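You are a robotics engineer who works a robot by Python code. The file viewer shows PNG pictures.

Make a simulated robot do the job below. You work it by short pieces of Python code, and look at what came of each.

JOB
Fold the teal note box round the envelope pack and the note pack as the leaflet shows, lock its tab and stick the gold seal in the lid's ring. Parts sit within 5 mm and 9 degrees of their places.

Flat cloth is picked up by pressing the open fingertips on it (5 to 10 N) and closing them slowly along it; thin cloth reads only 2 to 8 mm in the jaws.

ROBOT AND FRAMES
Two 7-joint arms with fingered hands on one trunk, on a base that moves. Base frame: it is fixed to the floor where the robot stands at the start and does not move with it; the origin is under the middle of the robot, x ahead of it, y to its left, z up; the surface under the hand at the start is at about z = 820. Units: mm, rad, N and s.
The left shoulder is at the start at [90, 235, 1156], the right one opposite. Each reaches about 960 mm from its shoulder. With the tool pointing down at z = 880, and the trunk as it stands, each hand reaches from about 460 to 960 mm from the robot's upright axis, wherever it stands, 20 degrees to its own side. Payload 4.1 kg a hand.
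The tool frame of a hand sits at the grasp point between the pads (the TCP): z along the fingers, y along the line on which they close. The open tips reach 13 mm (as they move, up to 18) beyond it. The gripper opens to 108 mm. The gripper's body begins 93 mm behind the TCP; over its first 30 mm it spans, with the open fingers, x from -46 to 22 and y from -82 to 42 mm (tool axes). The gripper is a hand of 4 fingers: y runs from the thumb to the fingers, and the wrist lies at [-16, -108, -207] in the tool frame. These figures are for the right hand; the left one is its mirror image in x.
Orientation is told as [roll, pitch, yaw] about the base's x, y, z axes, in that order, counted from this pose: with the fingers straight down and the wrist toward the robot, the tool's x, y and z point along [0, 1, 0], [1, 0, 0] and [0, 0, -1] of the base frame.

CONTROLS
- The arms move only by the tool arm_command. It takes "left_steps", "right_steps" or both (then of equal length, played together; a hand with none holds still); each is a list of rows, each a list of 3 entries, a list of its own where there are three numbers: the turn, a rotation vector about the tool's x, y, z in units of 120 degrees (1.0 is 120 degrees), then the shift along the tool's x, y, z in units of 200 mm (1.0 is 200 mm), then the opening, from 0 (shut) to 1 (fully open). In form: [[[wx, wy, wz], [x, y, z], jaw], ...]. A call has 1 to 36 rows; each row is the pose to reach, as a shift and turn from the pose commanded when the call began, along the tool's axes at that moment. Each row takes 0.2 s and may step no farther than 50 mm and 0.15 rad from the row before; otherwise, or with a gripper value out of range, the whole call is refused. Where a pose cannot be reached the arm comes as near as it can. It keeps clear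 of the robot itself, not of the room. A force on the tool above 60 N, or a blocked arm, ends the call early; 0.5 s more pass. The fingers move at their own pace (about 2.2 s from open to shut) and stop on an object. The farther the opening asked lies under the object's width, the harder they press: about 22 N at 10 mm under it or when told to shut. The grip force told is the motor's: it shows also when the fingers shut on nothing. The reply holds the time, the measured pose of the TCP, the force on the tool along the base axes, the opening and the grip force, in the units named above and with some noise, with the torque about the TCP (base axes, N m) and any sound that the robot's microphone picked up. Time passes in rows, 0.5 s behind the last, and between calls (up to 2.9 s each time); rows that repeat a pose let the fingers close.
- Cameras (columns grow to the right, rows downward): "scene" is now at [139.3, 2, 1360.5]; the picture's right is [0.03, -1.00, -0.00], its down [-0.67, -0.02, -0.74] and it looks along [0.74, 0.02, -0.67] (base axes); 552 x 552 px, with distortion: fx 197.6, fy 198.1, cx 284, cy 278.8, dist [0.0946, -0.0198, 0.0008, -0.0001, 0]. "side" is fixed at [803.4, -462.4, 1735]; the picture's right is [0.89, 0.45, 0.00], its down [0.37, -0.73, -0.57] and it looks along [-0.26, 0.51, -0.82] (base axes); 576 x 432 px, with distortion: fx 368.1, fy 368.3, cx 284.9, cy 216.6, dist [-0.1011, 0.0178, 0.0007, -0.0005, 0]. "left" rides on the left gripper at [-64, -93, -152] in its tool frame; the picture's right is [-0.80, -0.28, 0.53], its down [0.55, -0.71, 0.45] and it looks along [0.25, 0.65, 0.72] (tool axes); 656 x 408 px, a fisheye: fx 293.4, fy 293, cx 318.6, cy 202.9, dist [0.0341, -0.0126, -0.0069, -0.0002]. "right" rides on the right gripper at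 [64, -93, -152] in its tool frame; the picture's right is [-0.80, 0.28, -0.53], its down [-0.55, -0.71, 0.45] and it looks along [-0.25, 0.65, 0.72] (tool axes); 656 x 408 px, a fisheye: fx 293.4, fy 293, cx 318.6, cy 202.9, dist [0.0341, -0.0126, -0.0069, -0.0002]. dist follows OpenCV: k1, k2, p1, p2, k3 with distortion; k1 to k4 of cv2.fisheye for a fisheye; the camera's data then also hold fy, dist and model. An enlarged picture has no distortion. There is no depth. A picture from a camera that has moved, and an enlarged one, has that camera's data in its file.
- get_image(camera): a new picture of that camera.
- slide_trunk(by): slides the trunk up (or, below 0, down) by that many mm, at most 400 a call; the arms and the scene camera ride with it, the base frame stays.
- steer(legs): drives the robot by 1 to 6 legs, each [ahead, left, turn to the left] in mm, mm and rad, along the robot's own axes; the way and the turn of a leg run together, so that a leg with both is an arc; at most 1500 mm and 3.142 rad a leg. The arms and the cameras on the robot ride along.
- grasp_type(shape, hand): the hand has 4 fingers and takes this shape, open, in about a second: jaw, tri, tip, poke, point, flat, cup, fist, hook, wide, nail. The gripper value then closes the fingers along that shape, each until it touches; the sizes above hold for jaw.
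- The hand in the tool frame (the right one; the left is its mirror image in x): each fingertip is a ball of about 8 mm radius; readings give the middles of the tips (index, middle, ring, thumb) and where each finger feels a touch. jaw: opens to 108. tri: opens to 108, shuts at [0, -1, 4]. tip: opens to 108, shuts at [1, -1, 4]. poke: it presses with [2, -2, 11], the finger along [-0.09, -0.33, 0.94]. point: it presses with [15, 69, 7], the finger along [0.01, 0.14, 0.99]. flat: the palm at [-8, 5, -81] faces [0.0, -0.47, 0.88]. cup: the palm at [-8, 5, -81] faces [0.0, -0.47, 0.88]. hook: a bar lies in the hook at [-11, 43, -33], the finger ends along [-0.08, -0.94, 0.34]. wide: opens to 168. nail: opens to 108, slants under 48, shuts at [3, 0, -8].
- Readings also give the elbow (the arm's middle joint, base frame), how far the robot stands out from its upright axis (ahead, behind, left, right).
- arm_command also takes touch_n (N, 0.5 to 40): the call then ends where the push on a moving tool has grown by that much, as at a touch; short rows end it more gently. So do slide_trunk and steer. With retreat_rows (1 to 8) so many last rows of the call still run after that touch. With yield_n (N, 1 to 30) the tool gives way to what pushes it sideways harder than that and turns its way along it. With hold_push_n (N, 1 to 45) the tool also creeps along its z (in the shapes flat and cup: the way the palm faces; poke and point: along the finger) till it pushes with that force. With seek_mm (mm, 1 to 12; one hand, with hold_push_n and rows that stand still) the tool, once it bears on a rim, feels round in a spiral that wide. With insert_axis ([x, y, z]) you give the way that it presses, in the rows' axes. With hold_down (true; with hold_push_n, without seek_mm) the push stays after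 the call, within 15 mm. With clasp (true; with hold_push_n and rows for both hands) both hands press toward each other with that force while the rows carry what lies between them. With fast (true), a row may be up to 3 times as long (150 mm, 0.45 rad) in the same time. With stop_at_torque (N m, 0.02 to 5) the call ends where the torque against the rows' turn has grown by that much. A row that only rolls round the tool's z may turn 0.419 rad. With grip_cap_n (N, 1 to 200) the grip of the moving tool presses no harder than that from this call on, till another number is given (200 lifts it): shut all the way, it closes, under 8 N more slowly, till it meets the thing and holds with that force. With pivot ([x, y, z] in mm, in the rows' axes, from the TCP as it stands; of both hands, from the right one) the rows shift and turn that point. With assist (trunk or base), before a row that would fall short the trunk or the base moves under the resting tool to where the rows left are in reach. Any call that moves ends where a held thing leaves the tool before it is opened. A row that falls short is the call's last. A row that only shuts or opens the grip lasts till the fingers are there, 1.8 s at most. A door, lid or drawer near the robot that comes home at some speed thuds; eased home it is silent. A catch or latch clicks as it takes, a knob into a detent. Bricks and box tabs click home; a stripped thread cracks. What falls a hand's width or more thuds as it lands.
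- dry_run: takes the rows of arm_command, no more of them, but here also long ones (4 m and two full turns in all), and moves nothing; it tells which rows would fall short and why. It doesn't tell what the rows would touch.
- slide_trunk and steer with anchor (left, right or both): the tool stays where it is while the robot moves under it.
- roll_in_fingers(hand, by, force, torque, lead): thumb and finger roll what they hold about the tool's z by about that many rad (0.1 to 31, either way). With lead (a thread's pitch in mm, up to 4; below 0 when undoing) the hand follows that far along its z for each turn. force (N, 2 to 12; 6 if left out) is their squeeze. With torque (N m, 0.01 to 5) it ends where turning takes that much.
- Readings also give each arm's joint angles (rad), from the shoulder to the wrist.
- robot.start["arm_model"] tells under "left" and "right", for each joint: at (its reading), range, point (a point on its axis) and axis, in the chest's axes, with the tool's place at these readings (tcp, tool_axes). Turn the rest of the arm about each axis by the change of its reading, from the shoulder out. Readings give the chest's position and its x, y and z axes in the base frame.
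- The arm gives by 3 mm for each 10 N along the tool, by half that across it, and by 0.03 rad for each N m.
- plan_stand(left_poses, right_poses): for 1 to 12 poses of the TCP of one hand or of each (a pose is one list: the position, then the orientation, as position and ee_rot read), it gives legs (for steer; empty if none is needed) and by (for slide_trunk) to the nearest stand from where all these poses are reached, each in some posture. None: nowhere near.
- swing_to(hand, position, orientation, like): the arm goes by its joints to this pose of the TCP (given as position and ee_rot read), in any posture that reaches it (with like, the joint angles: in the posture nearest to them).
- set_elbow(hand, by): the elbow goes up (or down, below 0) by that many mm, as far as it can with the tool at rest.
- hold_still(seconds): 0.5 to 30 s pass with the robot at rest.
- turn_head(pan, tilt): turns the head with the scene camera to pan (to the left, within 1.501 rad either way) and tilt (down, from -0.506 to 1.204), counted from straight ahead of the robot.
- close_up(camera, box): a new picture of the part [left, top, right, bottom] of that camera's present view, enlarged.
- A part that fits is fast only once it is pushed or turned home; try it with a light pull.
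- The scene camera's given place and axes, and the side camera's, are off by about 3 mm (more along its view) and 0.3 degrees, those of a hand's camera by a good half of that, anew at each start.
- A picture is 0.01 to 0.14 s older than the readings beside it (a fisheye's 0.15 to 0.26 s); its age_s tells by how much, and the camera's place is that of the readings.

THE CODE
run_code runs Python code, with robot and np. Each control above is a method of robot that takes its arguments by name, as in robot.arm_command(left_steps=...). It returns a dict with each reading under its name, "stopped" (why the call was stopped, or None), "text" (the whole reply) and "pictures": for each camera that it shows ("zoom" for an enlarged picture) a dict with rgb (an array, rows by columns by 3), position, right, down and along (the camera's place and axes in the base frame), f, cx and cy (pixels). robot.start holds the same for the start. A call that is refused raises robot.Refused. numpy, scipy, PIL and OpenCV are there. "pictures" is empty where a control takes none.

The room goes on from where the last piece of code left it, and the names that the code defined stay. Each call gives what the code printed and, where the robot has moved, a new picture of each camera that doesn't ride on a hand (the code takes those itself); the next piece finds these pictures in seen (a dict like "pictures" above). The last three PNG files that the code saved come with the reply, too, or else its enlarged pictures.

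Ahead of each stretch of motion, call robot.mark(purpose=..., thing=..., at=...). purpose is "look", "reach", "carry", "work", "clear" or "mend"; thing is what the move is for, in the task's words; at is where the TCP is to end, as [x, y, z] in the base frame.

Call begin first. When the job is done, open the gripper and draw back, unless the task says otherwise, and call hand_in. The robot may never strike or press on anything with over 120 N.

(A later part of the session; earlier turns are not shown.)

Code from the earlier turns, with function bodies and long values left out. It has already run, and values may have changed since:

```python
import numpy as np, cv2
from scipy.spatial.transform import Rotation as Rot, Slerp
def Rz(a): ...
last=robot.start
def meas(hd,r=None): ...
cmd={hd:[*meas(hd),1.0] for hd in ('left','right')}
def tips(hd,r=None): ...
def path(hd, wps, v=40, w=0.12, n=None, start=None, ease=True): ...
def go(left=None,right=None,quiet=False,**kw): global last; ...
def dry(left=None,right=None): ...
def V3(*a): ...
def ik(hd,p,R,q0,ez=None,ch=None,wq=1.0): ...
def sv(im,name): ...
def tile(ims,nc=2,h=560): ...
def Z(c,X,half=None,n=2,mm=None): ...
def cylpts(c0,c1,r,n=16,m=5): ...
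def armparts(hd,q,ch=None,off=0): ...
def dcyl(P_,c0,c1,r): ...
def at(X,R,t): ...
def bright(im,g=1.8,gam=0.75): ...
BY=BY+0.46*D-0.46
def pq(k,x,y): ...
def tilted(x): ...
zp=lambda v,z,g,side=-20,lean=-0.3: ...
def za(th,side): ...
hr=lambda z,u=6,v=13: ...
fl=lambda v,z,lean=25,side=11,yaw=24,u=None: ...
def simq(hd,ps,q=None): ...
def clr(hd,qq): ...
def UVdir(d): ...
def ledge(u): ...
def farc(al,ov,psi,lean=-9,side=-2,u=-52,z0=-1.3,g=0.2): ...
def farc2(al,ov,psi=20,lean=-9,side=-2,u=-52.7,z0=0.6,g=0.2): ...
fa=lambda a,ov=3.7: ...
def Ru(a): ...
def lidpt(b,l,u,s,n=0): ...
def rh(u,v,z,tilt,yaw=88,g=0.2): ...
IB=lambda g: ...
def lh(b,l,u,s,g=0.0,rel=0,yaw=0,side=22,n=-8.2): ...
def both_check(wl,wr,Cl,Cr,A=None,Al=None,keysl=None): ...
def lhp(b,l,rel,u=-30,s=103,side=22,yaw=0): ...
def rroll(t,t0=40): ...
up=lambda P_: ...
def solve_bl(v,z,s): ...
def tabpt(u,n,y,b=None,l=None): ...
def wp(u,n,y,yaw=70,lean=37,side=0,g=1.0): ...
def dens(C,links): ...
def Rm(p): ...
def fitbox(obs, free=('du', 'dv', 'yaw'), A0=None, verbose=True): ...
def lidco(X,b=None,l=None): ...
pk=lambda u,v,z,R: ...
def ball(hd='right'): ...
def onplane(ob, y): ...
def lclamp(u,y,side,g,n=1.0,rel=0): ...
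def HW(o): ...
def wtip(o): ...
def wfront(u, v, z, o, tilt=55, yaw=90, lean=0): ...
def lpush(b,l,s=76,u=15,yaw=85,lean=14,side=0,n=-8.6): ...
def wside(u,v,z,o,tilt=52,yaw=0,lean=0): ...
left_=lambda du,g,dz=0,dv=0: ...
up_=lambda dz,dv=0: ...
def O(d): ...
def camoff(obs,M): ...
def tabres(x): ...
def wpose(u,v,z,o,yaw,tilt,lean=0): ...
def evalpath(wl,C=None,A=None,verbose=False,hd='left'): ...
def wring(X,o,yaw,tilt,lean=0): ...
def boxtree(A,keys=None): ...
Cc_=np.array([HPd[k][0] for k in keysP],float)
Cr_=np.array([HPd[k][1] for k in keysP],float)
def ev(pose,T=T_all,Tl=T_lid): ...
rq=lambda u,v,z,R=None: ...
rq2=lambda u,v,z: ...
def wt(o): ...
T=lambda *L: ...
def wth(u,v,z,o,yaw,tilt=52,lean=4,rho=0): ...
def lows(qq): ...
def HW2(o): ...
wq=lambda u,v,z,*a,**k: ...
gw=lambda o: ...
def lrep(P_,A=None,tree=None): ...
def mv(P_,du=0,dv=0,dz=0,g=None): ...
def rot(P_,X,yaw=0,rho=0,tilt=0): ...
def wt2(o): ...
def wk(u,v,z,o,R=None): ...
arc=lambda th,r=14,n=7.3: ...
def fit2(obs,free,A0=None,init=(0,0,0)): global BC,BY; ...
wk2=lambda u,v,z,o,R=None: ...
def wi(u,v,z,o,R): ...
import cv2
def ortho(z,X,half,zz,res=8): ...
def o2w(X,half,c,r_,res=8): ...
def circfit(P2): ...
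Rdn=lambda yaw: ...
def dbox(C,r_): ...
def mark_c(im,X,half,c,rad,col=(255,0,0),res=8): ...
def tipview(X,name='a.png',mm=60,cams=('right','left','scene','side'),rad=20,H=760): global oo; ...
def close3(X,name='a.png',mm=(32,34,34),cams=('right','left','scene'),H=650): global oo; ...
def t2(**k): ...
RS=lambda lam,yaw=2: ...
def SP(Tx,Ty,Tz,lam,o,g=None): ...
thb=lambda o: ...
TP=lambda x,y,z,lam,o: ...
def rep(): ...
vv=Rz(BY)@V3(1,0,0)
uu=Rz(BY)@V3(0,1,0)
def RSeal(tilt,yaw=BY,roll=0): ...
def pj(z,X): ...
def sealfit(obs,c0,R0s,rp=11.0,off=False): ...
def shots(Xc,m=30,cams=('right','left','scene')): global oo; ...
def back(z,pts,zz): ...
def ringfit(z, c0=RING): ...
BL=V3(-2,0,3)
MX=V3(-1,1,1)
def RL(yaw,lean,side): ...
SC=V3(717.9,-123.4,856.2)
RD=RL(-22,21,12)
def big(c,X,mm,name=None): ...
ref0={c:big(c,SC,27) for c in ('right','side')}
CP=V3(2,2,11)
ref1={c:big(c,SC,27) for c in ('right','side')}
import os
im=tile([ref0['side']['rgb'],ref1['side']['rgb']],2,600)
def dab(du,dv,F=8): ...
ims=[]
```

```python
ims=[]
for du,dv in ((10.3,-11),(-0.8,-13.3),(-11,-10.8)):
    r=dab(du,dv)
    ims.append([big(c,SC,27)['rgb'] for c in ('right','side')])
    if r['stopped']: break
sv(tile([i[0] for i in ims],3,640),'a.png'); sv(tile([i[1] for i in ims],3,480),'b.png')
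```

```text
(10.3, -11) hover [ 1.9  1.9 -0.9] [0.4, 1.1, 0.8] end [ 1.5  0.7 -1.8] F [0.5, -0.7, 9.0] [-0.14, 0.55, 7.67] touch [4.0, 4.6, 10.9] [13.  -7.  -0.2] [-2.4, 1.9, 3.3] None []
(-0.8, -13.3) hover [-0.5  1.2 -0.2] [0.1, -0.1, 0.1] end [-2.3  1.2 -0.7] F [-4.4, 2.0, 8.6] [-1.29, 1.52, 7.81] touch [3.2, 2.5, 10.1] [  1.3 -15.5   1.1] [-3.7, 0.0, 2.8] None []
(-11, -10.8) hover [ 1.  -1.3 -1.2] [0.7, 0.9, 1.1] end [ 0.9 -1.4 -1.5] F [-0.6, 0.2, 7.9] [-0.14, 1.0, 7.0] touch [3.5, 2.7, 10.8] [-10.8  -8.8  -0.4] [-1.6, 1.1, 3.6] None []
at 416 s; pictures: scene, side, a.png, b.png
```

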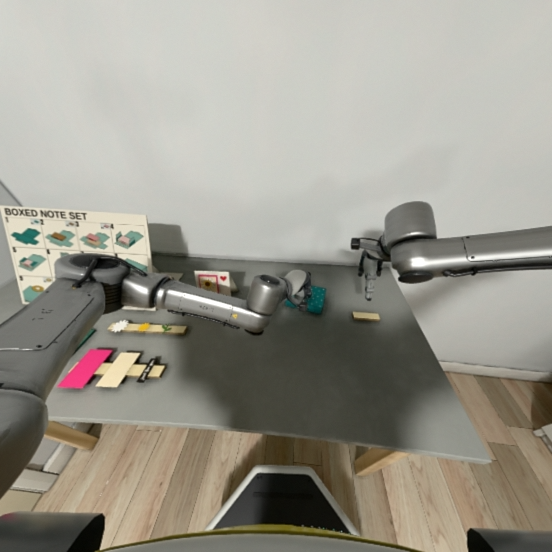

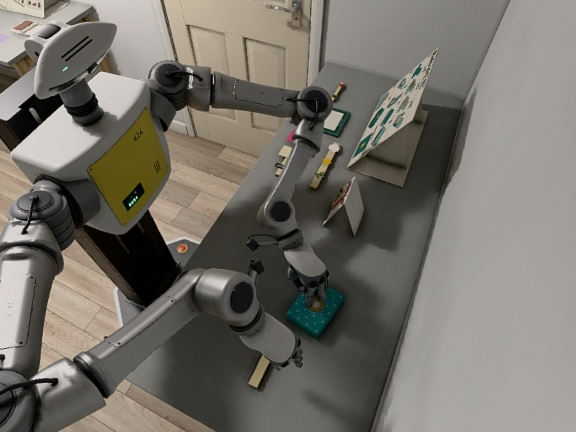

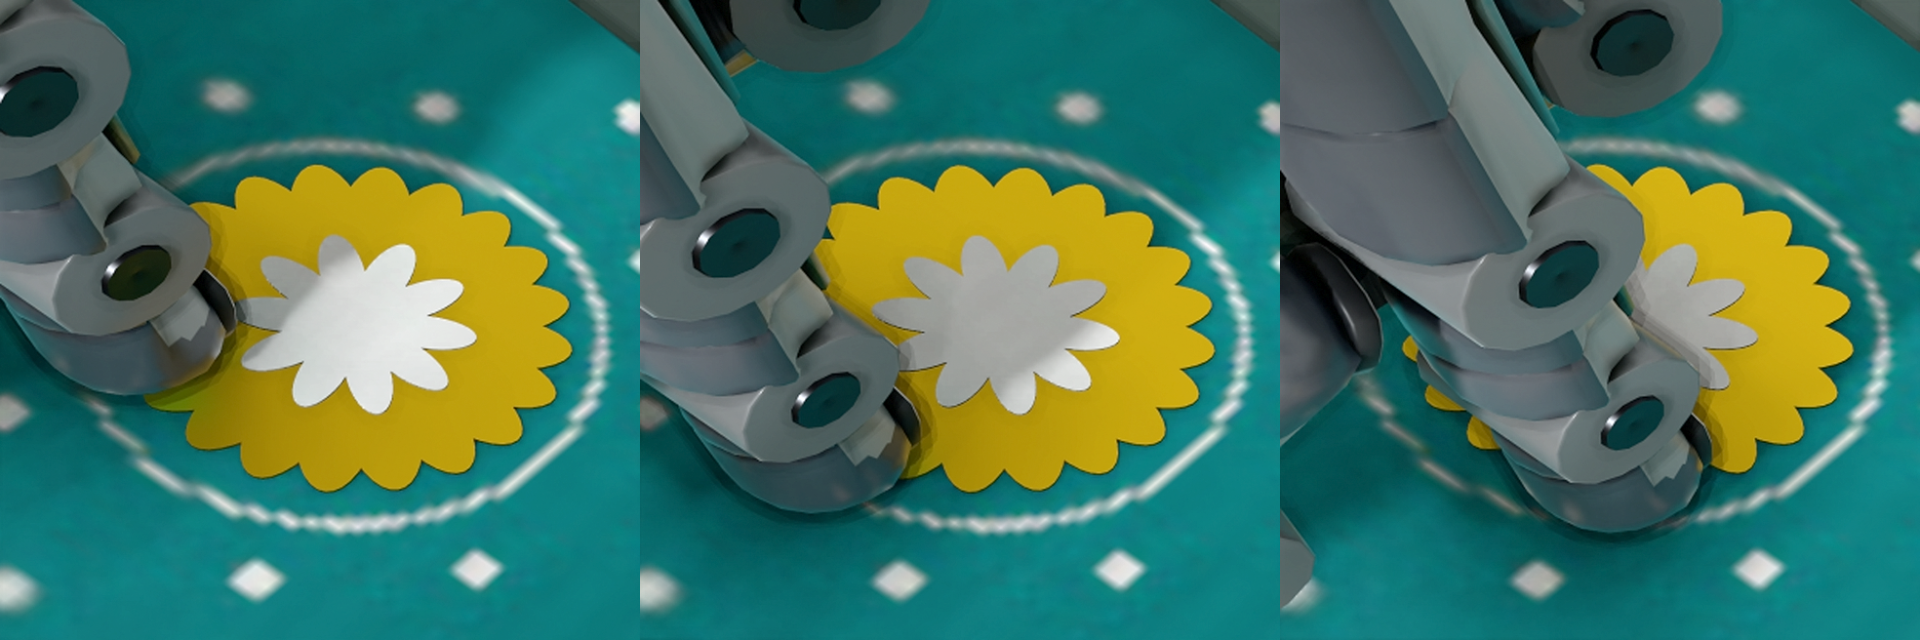

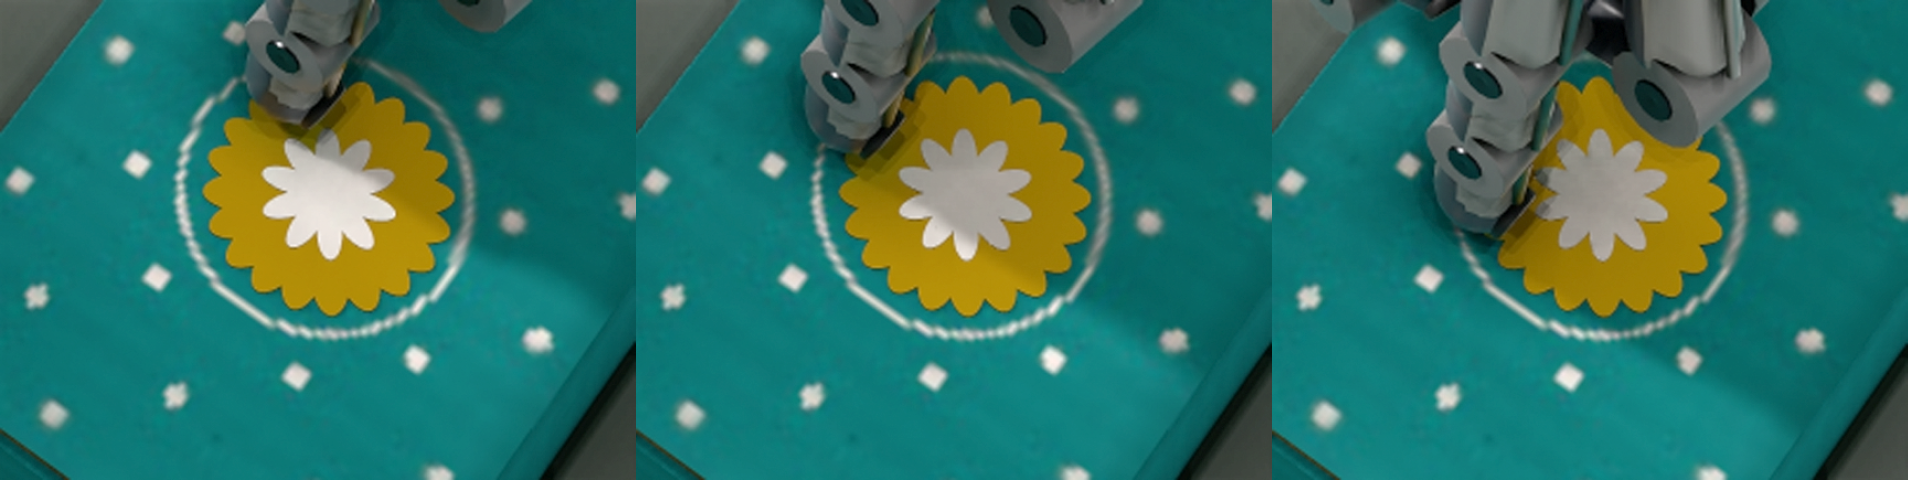

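```python
p0,R_=cmd['left'][0].copy(),cmd['left'][1]
pLe=V3(590,5,965); RLe=RL(-5,5,25)
sl=Slerp([0,1],Rot.from_matrix([R_,RLe]))
ps=path('left',[(p0+V3(-2,2,22),R_,1.0),(p0+V3(-45,45,70),sl(0.4).as_matrix(),1.0),(pLe,RLe,1.0)],v=30,w=0.1)
q=np.array(last['left_joint angles']); mn=[]
for p,R,g in ps:
    q,e,J=ik('left',p,R,q,wq=0.3); mn.append((round(e,1),*clr('left',q)))
print(mn)
if min(m[1] for m in mn)>30 and max(m[0] for m in mn)<1:
    robot.mark(purpose='clear',thing='note box',at=pLe.tolist())
    r=go(left=ps); print(r['stopped'])
    close3(SC-V3(0,0,15),'a.png',mm=(80,80,80,105),cams=('right','left','scene','side'),H=760)
```

```text
[(np.float64(0.0), 121, 97, 234), (np.float64(0.0), 131, 120, 237), (np.float64(0.0), 151, 146, 250), (np.float64(0.0), 148, 166, 268), (np.float64(0.0), 136, 176, 282), (np.float64(0.0), 126, 186, 296), (np.float64(0.0), 120, 193, 310), (np.float64(0.0), 119, 195, 322), (np.float64(0.0), 119, 196, 326)]
t 418.8 stopped: None
left p [590.2, 6.7, 961.3] rpy [-25.   -4.4  -3.4] F [-0.1, 0.5, -0.8] open 0.1 grip 0.0 elb [394.8, 416.6, 1273.5]
   tips [[-1.6, 0.0, 2.4], [9.1, -3.5, -51.2], [27.8, -8.2, -58.6], [-5.9, -4.5, -44.2]] err [ 0.2  1.7 -3.7] 0.51 q [1.719, 1.218, -2.025, 2.517, 0.279, -0.796, 2.302]
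  > left joints allow a turn about the tool's z of: [6.283, -1.222]
None
at 419 s; pictures: scene, side, a.png
```

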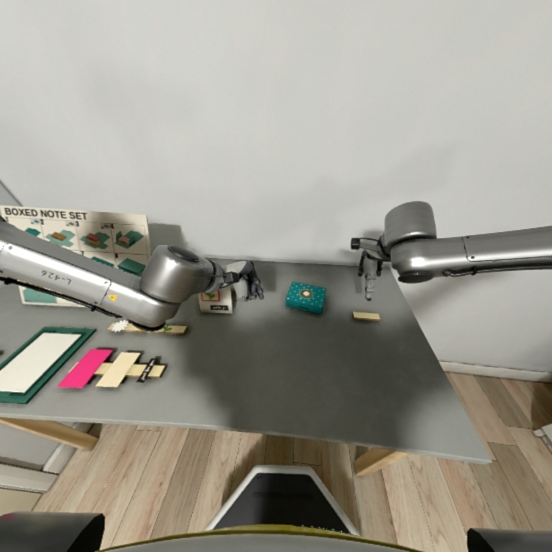

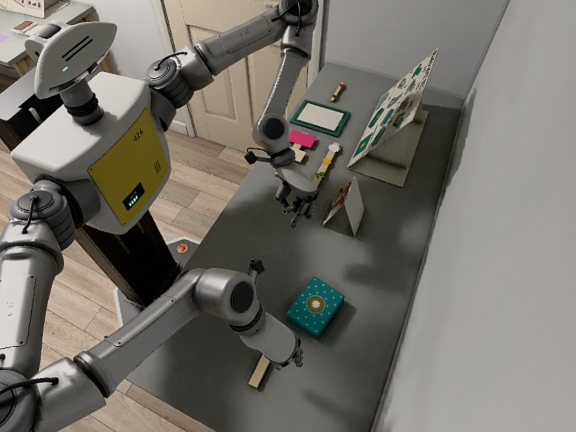

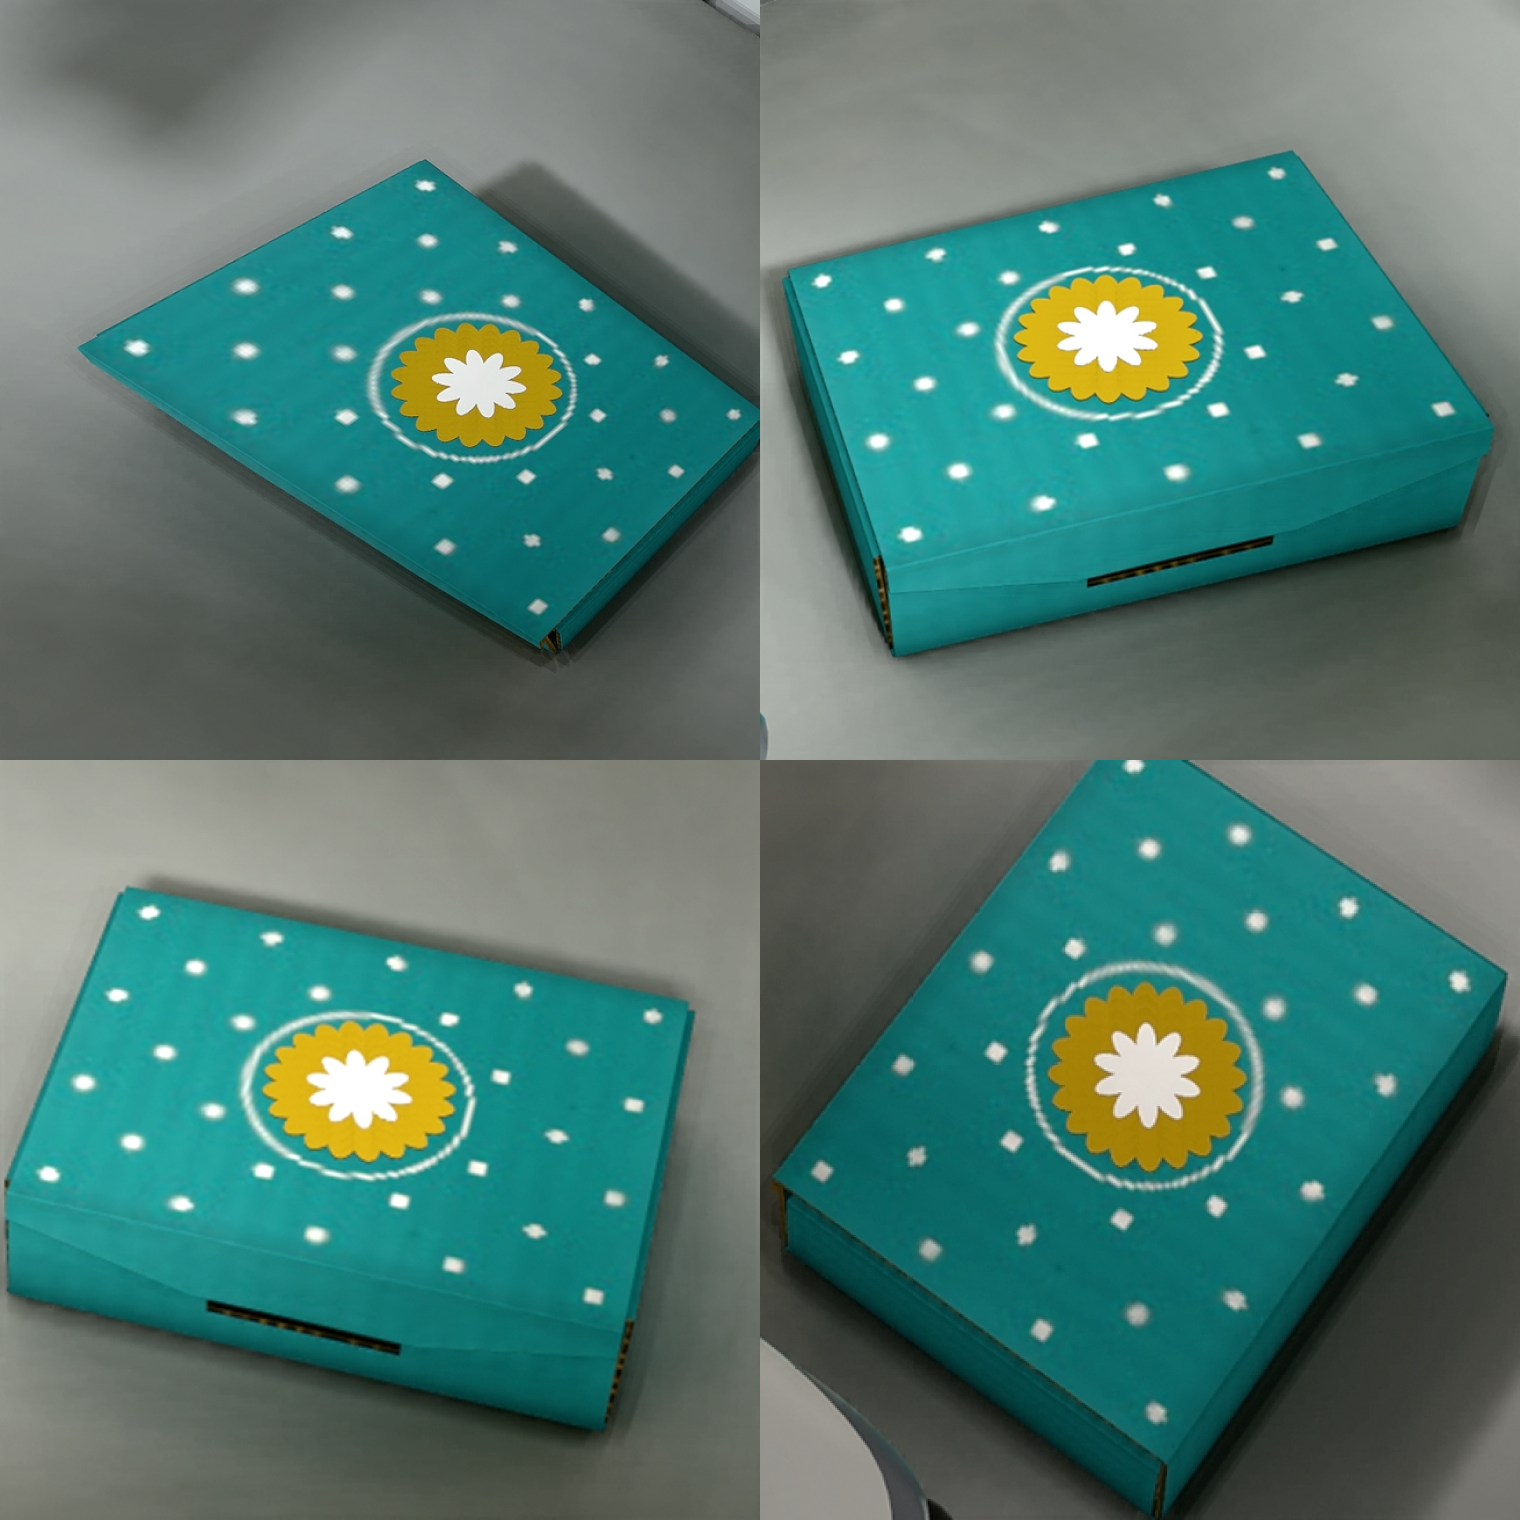

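```python
ims=[]
for c in ('right','left','scene','side'):
    z=Z(c,SC,n=3,mm=80 if c!='side' else 100); z['rgb']=bright(z['rgb'],1.3,0.85)
    zs=Z(c,SC,n=3,mm=32 if c!='side' else 42); zs['rgb']=bright(zs['rgb'],1.5,0.8)
    cr,n,cf=ringfit(zs,SC); cr,n,cf=ringfit(zs,V3(*cr,SC[2]))
    im=ortho(zs,SC,30,SC[2]+0.7).astype(int)
    gold=((im[...,0]-im[...,2])>45).astype(np.uint8)
    cs_,_=cv2.findContours(gold,cv2.RETR_EXTERNAL,cv2.CHAIN_APPROX_NONE); ct=max(cs_,key=cv2.contourArea); M=cv2.moments(ct)
    cg=o2w(SC,30,M['m10']/M['m00'],M['m01']/M['m00'])
    # daisy phase
    a=np.radians(np.arange(0,360,1.)); P_=cg+9.3*np.c_[np.cos(a),np.sin(a)]
    v=cv2.remap(im[...,2].astype('f4'),((SC[1]-P_[:,1]+30)*8-.5).astype('f4')[None],((SC[0]-P_[:,0]+30)*8-.5).astype('f4')[None],cv2.INTER_LINEAR)[0]
    ph=np.degrees(np.angle((v*np.exp(10j*a)).sum()))/10
    # lid direction from its white dots
    im2=ortho(z,SC,70,SC[2],res=5); w=((im2.min(2)>120)&(im2.max(2).astype(int)-im2.min(2)<60)).astype(np.uint8)
    nn,lab,st,cen=cv2.connectedComponentsWithStats(w); dots=np.array([o2w(SC,70,*cen[i],res=5) for i in range(1,nn) if 40<st[i,4]<600])
    loc=(dots-cr)@Rz(BY)[:2,:2]; ang_=[]
    for sv_ in (-1,1):
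        m=(abs(loc[:,0]*sv_-36)<5)&(abs(loc[:,1])<56)
        if m.sum()>=4: ang_.append(BY-np.degrees(np.arctan(np.polyfit(loc[m,1],loc[m,0],1)[0])))
    print(c,'seal-ring',(cg-cr).round(2),'daisy yaw',round((ph-90+12+18)%36-18-12,1),'lid yaw',np.round(ang_,1))
    ims.append(mark_c(im.astype(np.uint8),SC,30,cr,20))
sv(tile(ims,4,480),'a.png')
st=robot.start['pictures']; print(list(st))
now=robot.get_image(camera='side')['pictures']['side']['rgb']
sv(tile([st['side']['rgb'],now],2,700),'b.png')
z=robot.close_up(camera='side',box=[330,30,460,190])['pictures']['zoom']['rgb']; sv(z,'c.png')
```

```text
right seal-ring [ 0.53 -0.25] daisy yaw -10.7 lid yaw [-10.2 -10.2]
left seal-ring [0.28 0.05] daisy yaw -10.5 lid yaw [-10. -10.]
scene seal-ring [ 0.37 -0.15] daisy yaw -10.7 lid yaw []
side seal-ring [ 0.69 -0.27] daisy yaw -10.6 lid yaw []
['scene', 'right', 'left', 'side']
at 419 s; pictures: a.png, b.png, c.png
```

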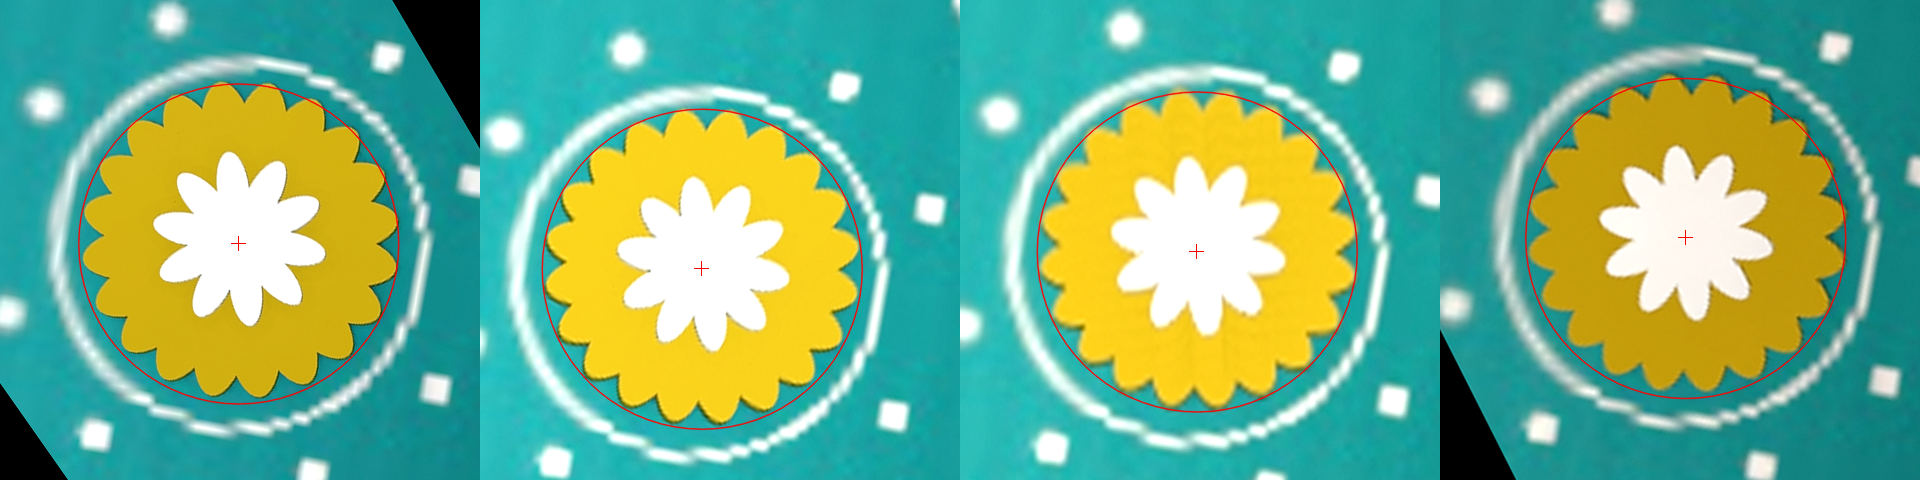

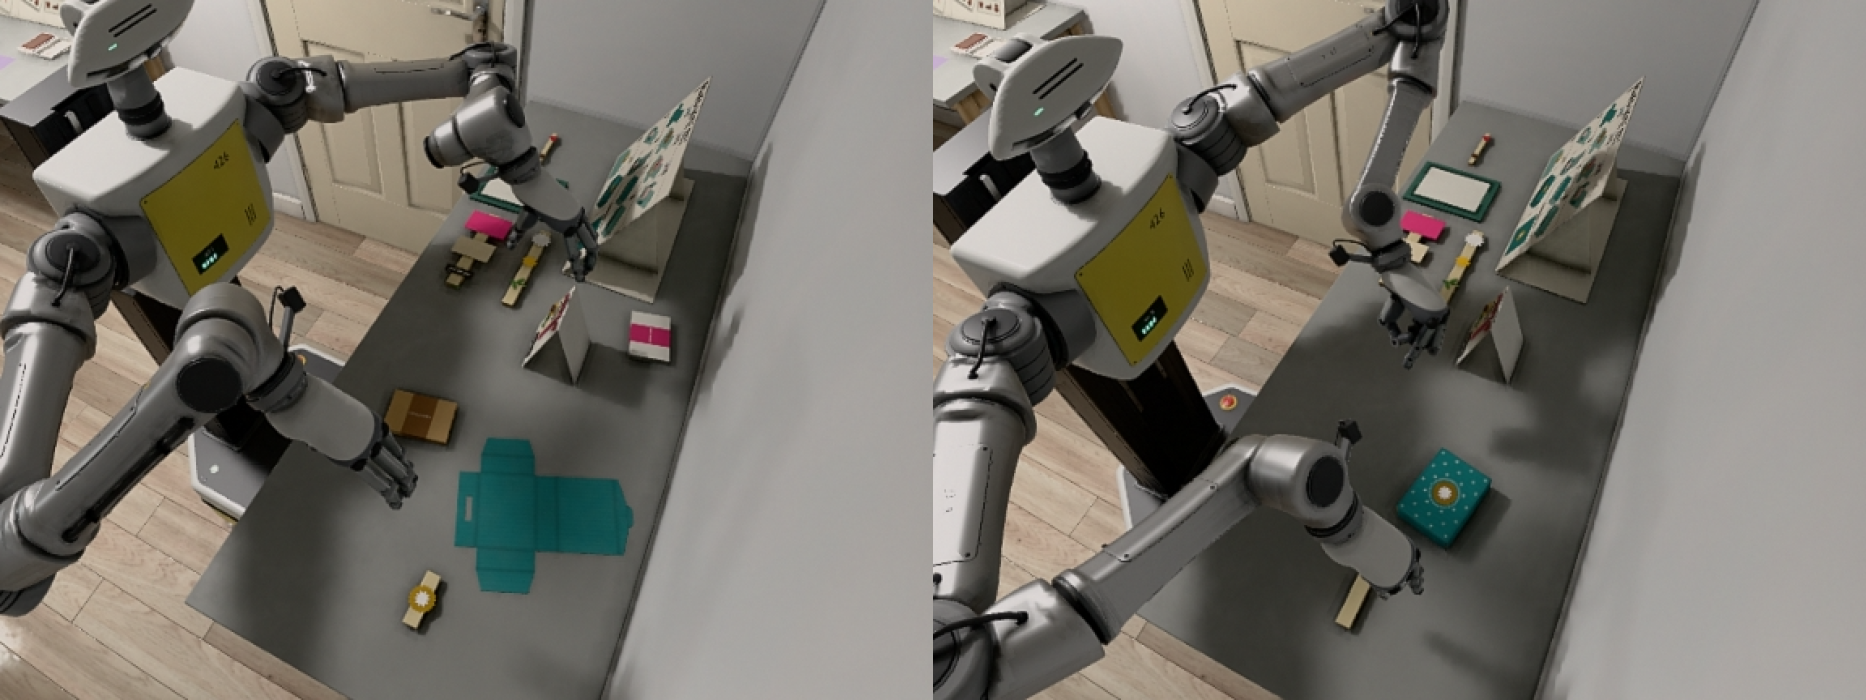

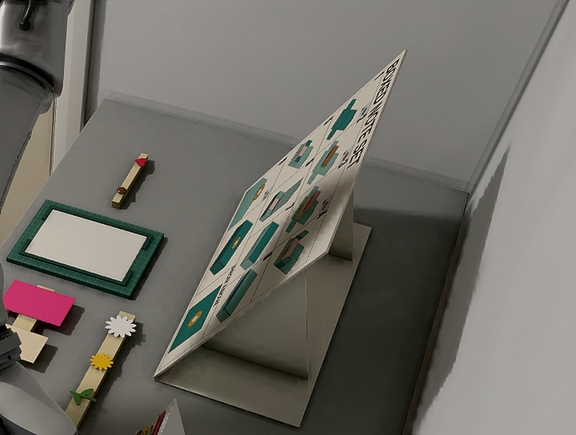

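```python
s0=robot.start['pictures']['side']; print({k:v for k,v in s0.items() if k!='rgb'})
def ortho_d(z,X,half,zz,res=3):
    n=int(2*half*res); g=(np.arange(n)+.5)/res-half
    Pw=np.stack([X[0]-g[:,None]+0*g[None],X[1]-g[None]+0*g[:,None],np.full((n,n),zz)],-1).reshape(-1,3)
    d=Pw-np.array(z['position']); Pc=np.c_[d@np.array(z['right']),d@np.array(z['down']),d@np.array(z['along'])]
    K=np.array([[z['f'],0,z['cx']],[0,z.get('fy',z['f']),z['cy']],[0,0,1.]])
    uv=cv2.projectPoints(Pc,np.zeros(3),np.zeros(3),K,np.array(z.get('dist',[0]*5),float))[0][:,0]
    return cv2.remap(z['rgb'],uv[:,0].reshape(n,n).astype('f4'),uv[:,1].reshape(n,n).astype('f4'),cv2.INTER_CUBIC)
Xo=V3(760,-110,820)
i0=bright(ortho_d(s0,Xo,170,821),1.5,0.8); n1=robot.get_image(camera='side')['pictures']['side']; i1=bright(ortho_d(n1,Xo,170,856),1.5,0.8)
sv(np.concatenate([i0,i1],1),'a.png')
```

```text
{'position': array([ 803.4, -462.4, 1735. ]), 'right': array([0.89, 0.45, 0.  ]), 'down': array([ 0.37, -0.73, -0.57]), 'along': array([-0.26,  0.51, -0.82]), 'f': 368.1, 'cx': 284.9, 'cy': 216.6, 'fy': 368.3, 'dist': array([-0.1 ,  0.02,  0.  , -0.  ,  0.  ]), 'model': 'radial', 'age_s': 0.082}
at 419 s; pictures: none, as the robot has not moved
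```

View /workdir/runs/start0/a.png

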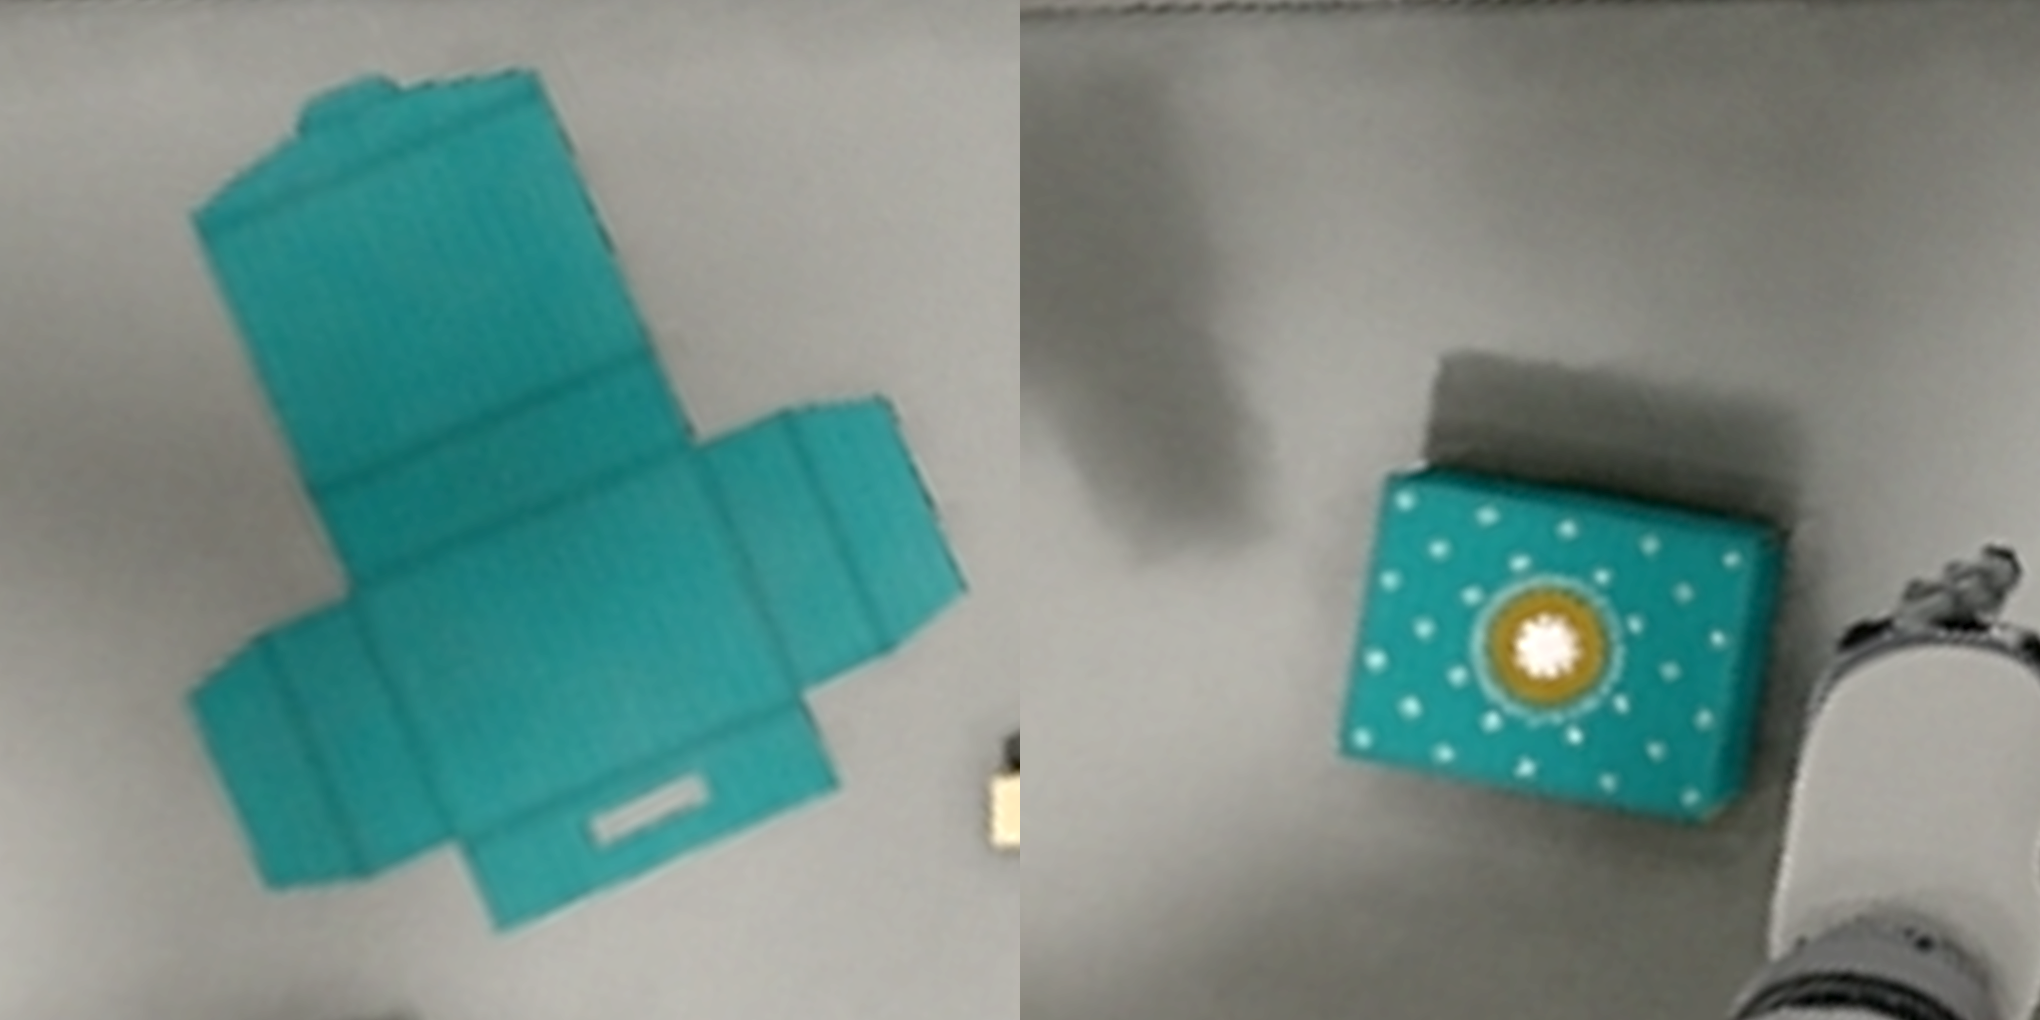

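```python
v2=Rz(-10.2)@V3(1,0,0); u2=Rz(-10.2)@V3(0,1,0)
C0=V3(650.0,-156,851)   # fingertip ball at first contact
RN=RL(-22,18,14)
def PN(dv,du,dz): return (at(C0+dv*v2+du*u2+V3(0,0,dz),RN,BL),RN,1.0)
p0,R_=cmd['left'][0].copy(),cmd['left'][1]; sl=Slerp([0,1],Rot.from_matrix([R_,RN]))
psA=path('left',[(PN(-25,45,42)[0],sl(0.8).as_matrix(),1.0),PN(-13,6,7),PN(-7,1,1)],v=28,w=0.1)
psB=[PN(-3,0.5,1)]+[PN(d,-0.55*d+0.006*d*d,1) for d in np.arange(0,22.1,2.75)]
q=np.array(last['left_joint angles']); qR=np.array(last['right_joint angles'])
pR,RR=meas('right'); rpe=np.concatenate([cylpts(*v) for v in armparts('right',qR).values()]+[tips('right')])
for p,R,g in psA+psB[-1:]:
    q,e,J=ik('left',p,R,q,wq=0.3); LC=p+(Cc_*MX)@R.T
    print(p.round(),round(e,1),round(min(dcyl(rpe,*v) for v in armparts('left',q).values())),round((np.linalg.norm(LC[:,None]-rpe[None],axis=2)-Cr_[:,None]).min()),clr('left',q),q.round(2))
dry(left=psA+psB)
```

```text
[594.  -1. 962.] 0.0 220 213 (117, 193, 323) [ 1.73  1.19 -2.04  2.49  0.27 -0.8   2.32]
[604. -20. 952.] 0.0 202 195 (115, 183, 314) [ 1.71  1.11 -2.02  2.45  0.22 -0.83  2.33]
[614. -43. 938.] 0.0 183 176 (119, 170, 306) [ 1.68  1.02 -2.01  2.4   0.17 -0.86  2.34]
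[623. -65. 924.] 0.0 168 162 (130, 156, 299) [ 1.65  0.94 -2.    2.35  0.13 -0.9   2.33]
[630. -87. 908.] 0.0 158 153 (145, 141, 294) [ 1.63  0.86 -2.    2.29  0.08 -0.93  2.33]
[ 634. -108.  892.] 0.0 150 150 (162, 126, 291) [ 1.61  0.78 -2.    2.24  0.04 -0.96  2.32]
[ 636. -130.  874.] 0.0 149 151 (158, 108, 291) [ 1.58  0.7  -2.01  2.19  0.01 -0.99  2.32]
[ 639. -146.  859.] 0.0 150 138 (148, 93, 288) [ 1.56  0.65 -2.01  2.14 -0.01 -1.    2.31]
[ 643. -151.  854.] 0.0 145 135 (143, 88, 284) [ 1.55  0.63 -2.01  2.12 -0.01 -0.99  2.31]
[ 670. -166.  854.] 0.0 131 127 (129, 88, 257) [ 1.56  0.59 -1.99  2.02  0.03 -0.93  2.31]
every row is in reach
left fingertips at the last pose, as now bent (base frame): [[671.0, -167.0, 848.0], [661.0, -138.0, 894.0], [662.0, -119.0, 896.0], [656.0, -155.0, 891.0]]
at 419 s; pictures: scene, side
```

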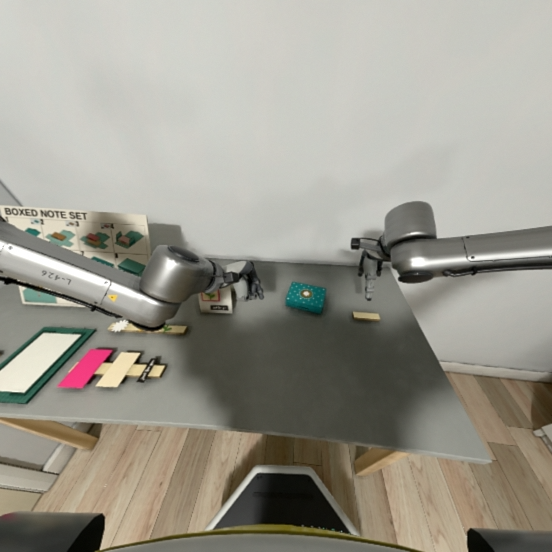

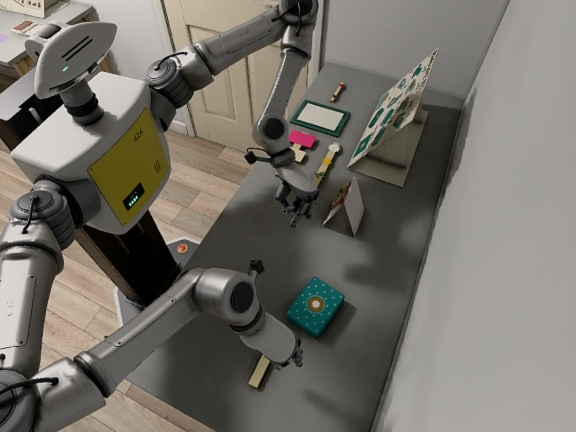

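```python
C0=V3(650.0,-156,849.5)
psA=path('left',[(PN(-25,45,42)[0],sl(0.8).as_matrix(),1.0),PN(-14,6,7),PN(-8,1,1)],v=28,w=0.1)
psB=[PN(-4,0.5,1)]+[PN(d,-0.55*d+0.006*d*d,1) for d in np.arange(0,22.1,2.75)]
robot.mark(purpose='mend',thing='note box',at=psB[-1][0].round(1).tolist())
r=go(left=psA); print(tips('left')[0])
if not r['stopped']:
    r=go(left=psB,touch_n=3); print(tips('left')[0],r['stopped'])
close3(V3(715,-128,845),'b.png',mm=(90,90,90,115),cams=('right','left','scene','side'),H=700)
```

```text
t 421.1 stopped: None
left p [643.2, -147.7, 848.8] rpy [-14.4 -17.  -17.5] F [-1.0, 0.1, -0.4] open 0.1 grip 0.1 elb [524.9, 264.2, 1162.3]
   tips [[-1.6, 0.0, 2.4], [9.1, -3.5, -51.2], [27.8, -8.2, -58.6], [-5.9, -4.5, -44.2]] err [ 0.8  3.1 -4. ] 0.54 q [1.532, 0.635, -1.993, 2.129, -0.005, -1.009, 2.292]
  > left joints allow a turn about the tool's z of: [3.665, -1.571]
[ 643.09 -149.92  846.96]
t 423.7 stopped: None
left p [670.8, -165.2, 848.2] rpy [-14.5 -17.  -17.5] F [-0.5, -0.4, 0.2] open 0.1 grip 0.0 elb [530.0, 245.2, 1165.7]
   tips [[-2.9, 0.1, 2.4], [9.1, -3.5, -51.2], [27.8, -8.2, -58.6], [-5.9, -4.5, -44.2]] err [ 0.7  1.  -4.6] 0.48 q [1.559, 0.593, -1.983, 2.035, 0.035, -0.942, 2.293]
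  > left joints allow a turn about the tool's z of: [3.84, -1.571]
[ 670.31 -168.62  846.7 ] None
at 424 s; pictures: scene, side, b.png
```

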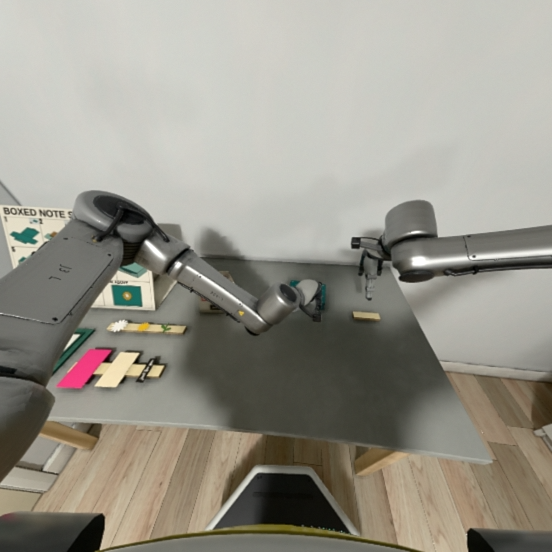

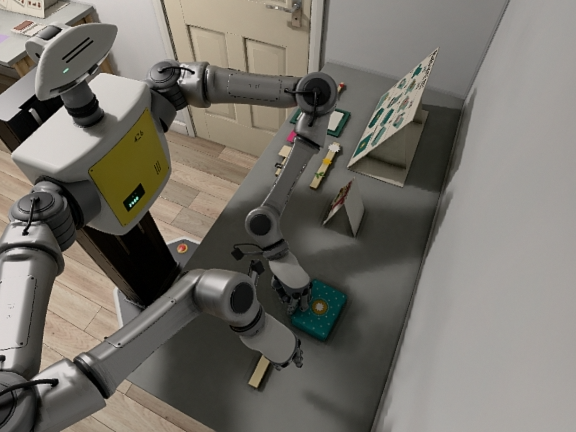

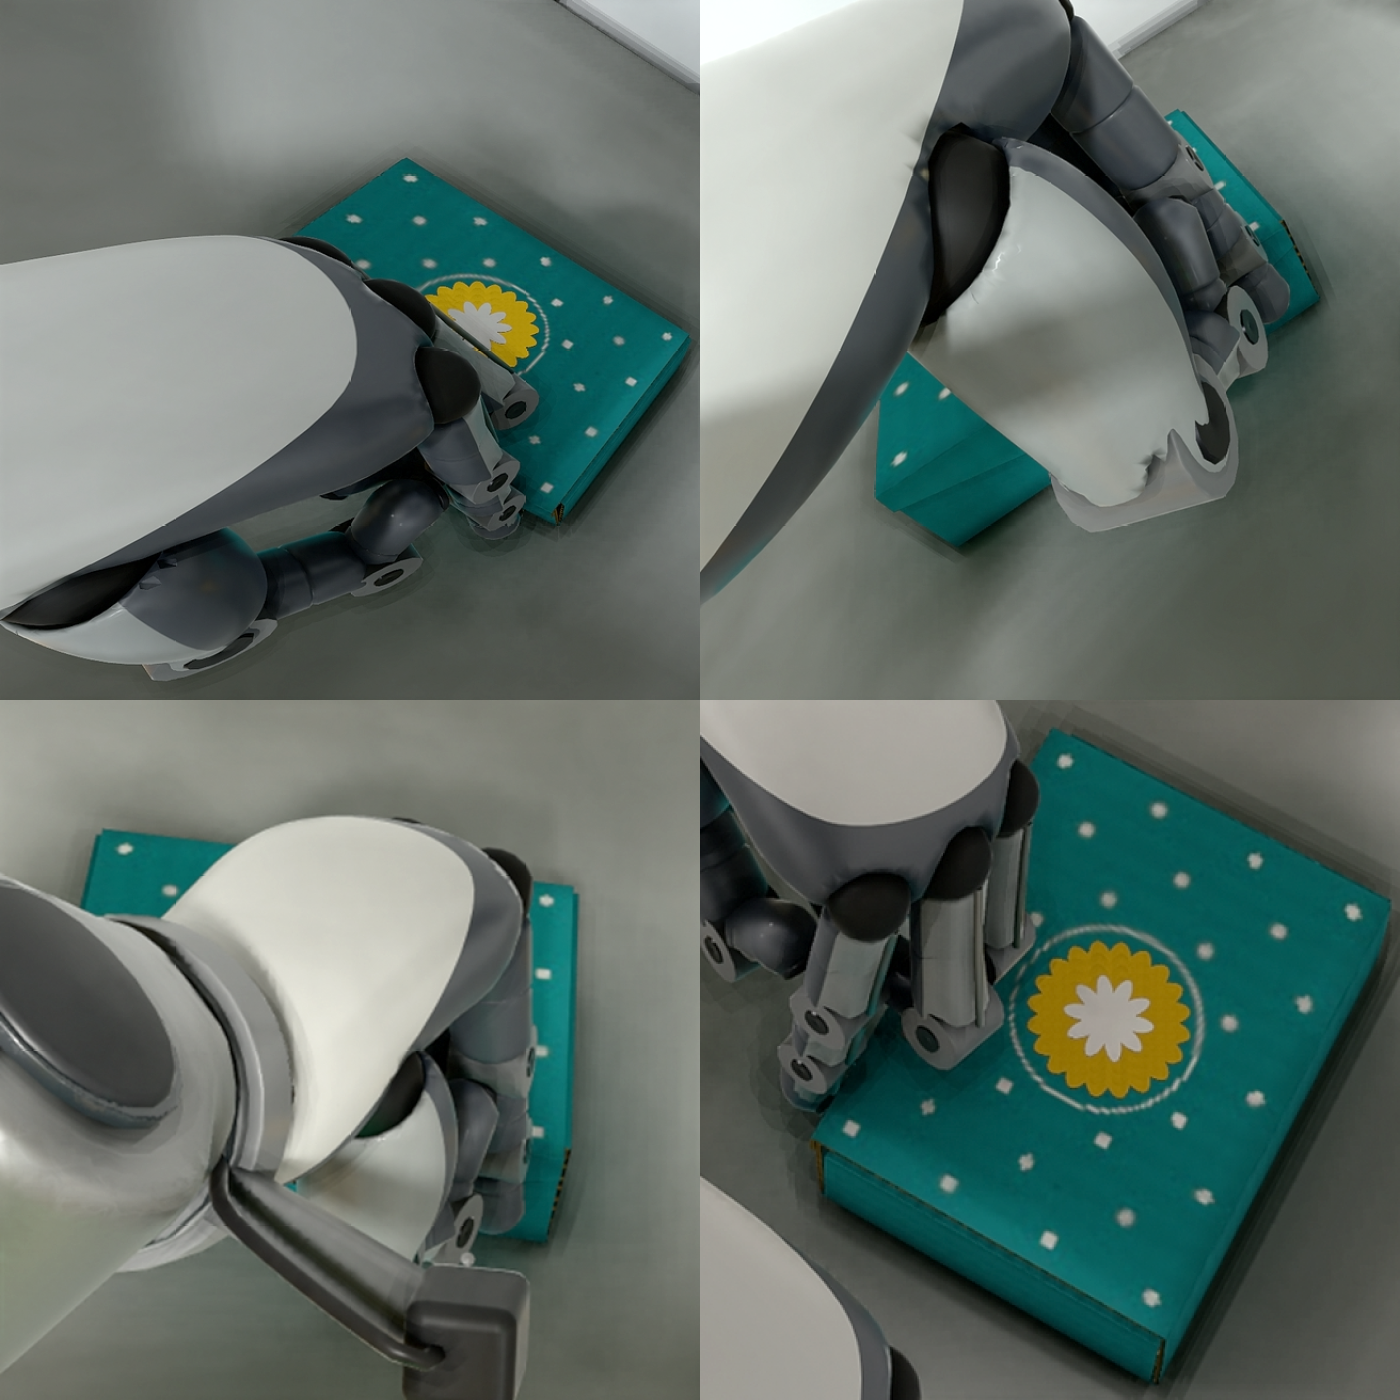

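```python
def lidyaw(c,X,y0):
    z=Z(c,X,n=3,mm=85 if c!='side' else 110); z['rgb']=bright(z['rgb'],1.5,0.8)
    im2=ortho(z,X,75,856.2,res=5)
    gold=((im2[...,0].astype(int)-im2[...,2])>45).astype(np.uint8); cs_,_=cv2.findContours(gold,cv2.RETR_EXTERNAL,cv2.CHAIN_APPROX_NONE); M=cv2.moments(max(cs_,key=cv2.contourArea))
    cg=o2w(X,75,M['m10']/M['m00'],M['m01']/M['m00'],res=5)
    w=((im2.min(2)>120)&(im2.max(2).astype(int)-im2.min(2)<70)).astype(np.uint8)
    nn,lab,st,cen=cv2.connectedComponentsWithStats(w); dots=np.array([o2w(X,75,*cen[i],res=5) for i in range(1,nn) if 30<st[i,4]<600])
    loc=(dots-cg)@Rz(y0)[:2,:2]; m=(abs(loc[:,0]-37)<8)&(abs(loc[:,1])<58)
    print(c,cg.round(1),m.sum(),y0-np.degrees(np.arctan(np.polyfit(loc[m,1],loc[m,0],1)[0])) if m.sum()>=3 else None)
    return im2
im=lidyaw('side',V3(728,-125,856),-3); sv(im,'c.png')
```

```text
side [ 729.6 -126.2] 5 -3.4589741301005654
at 424 s; pictures: c.png
```

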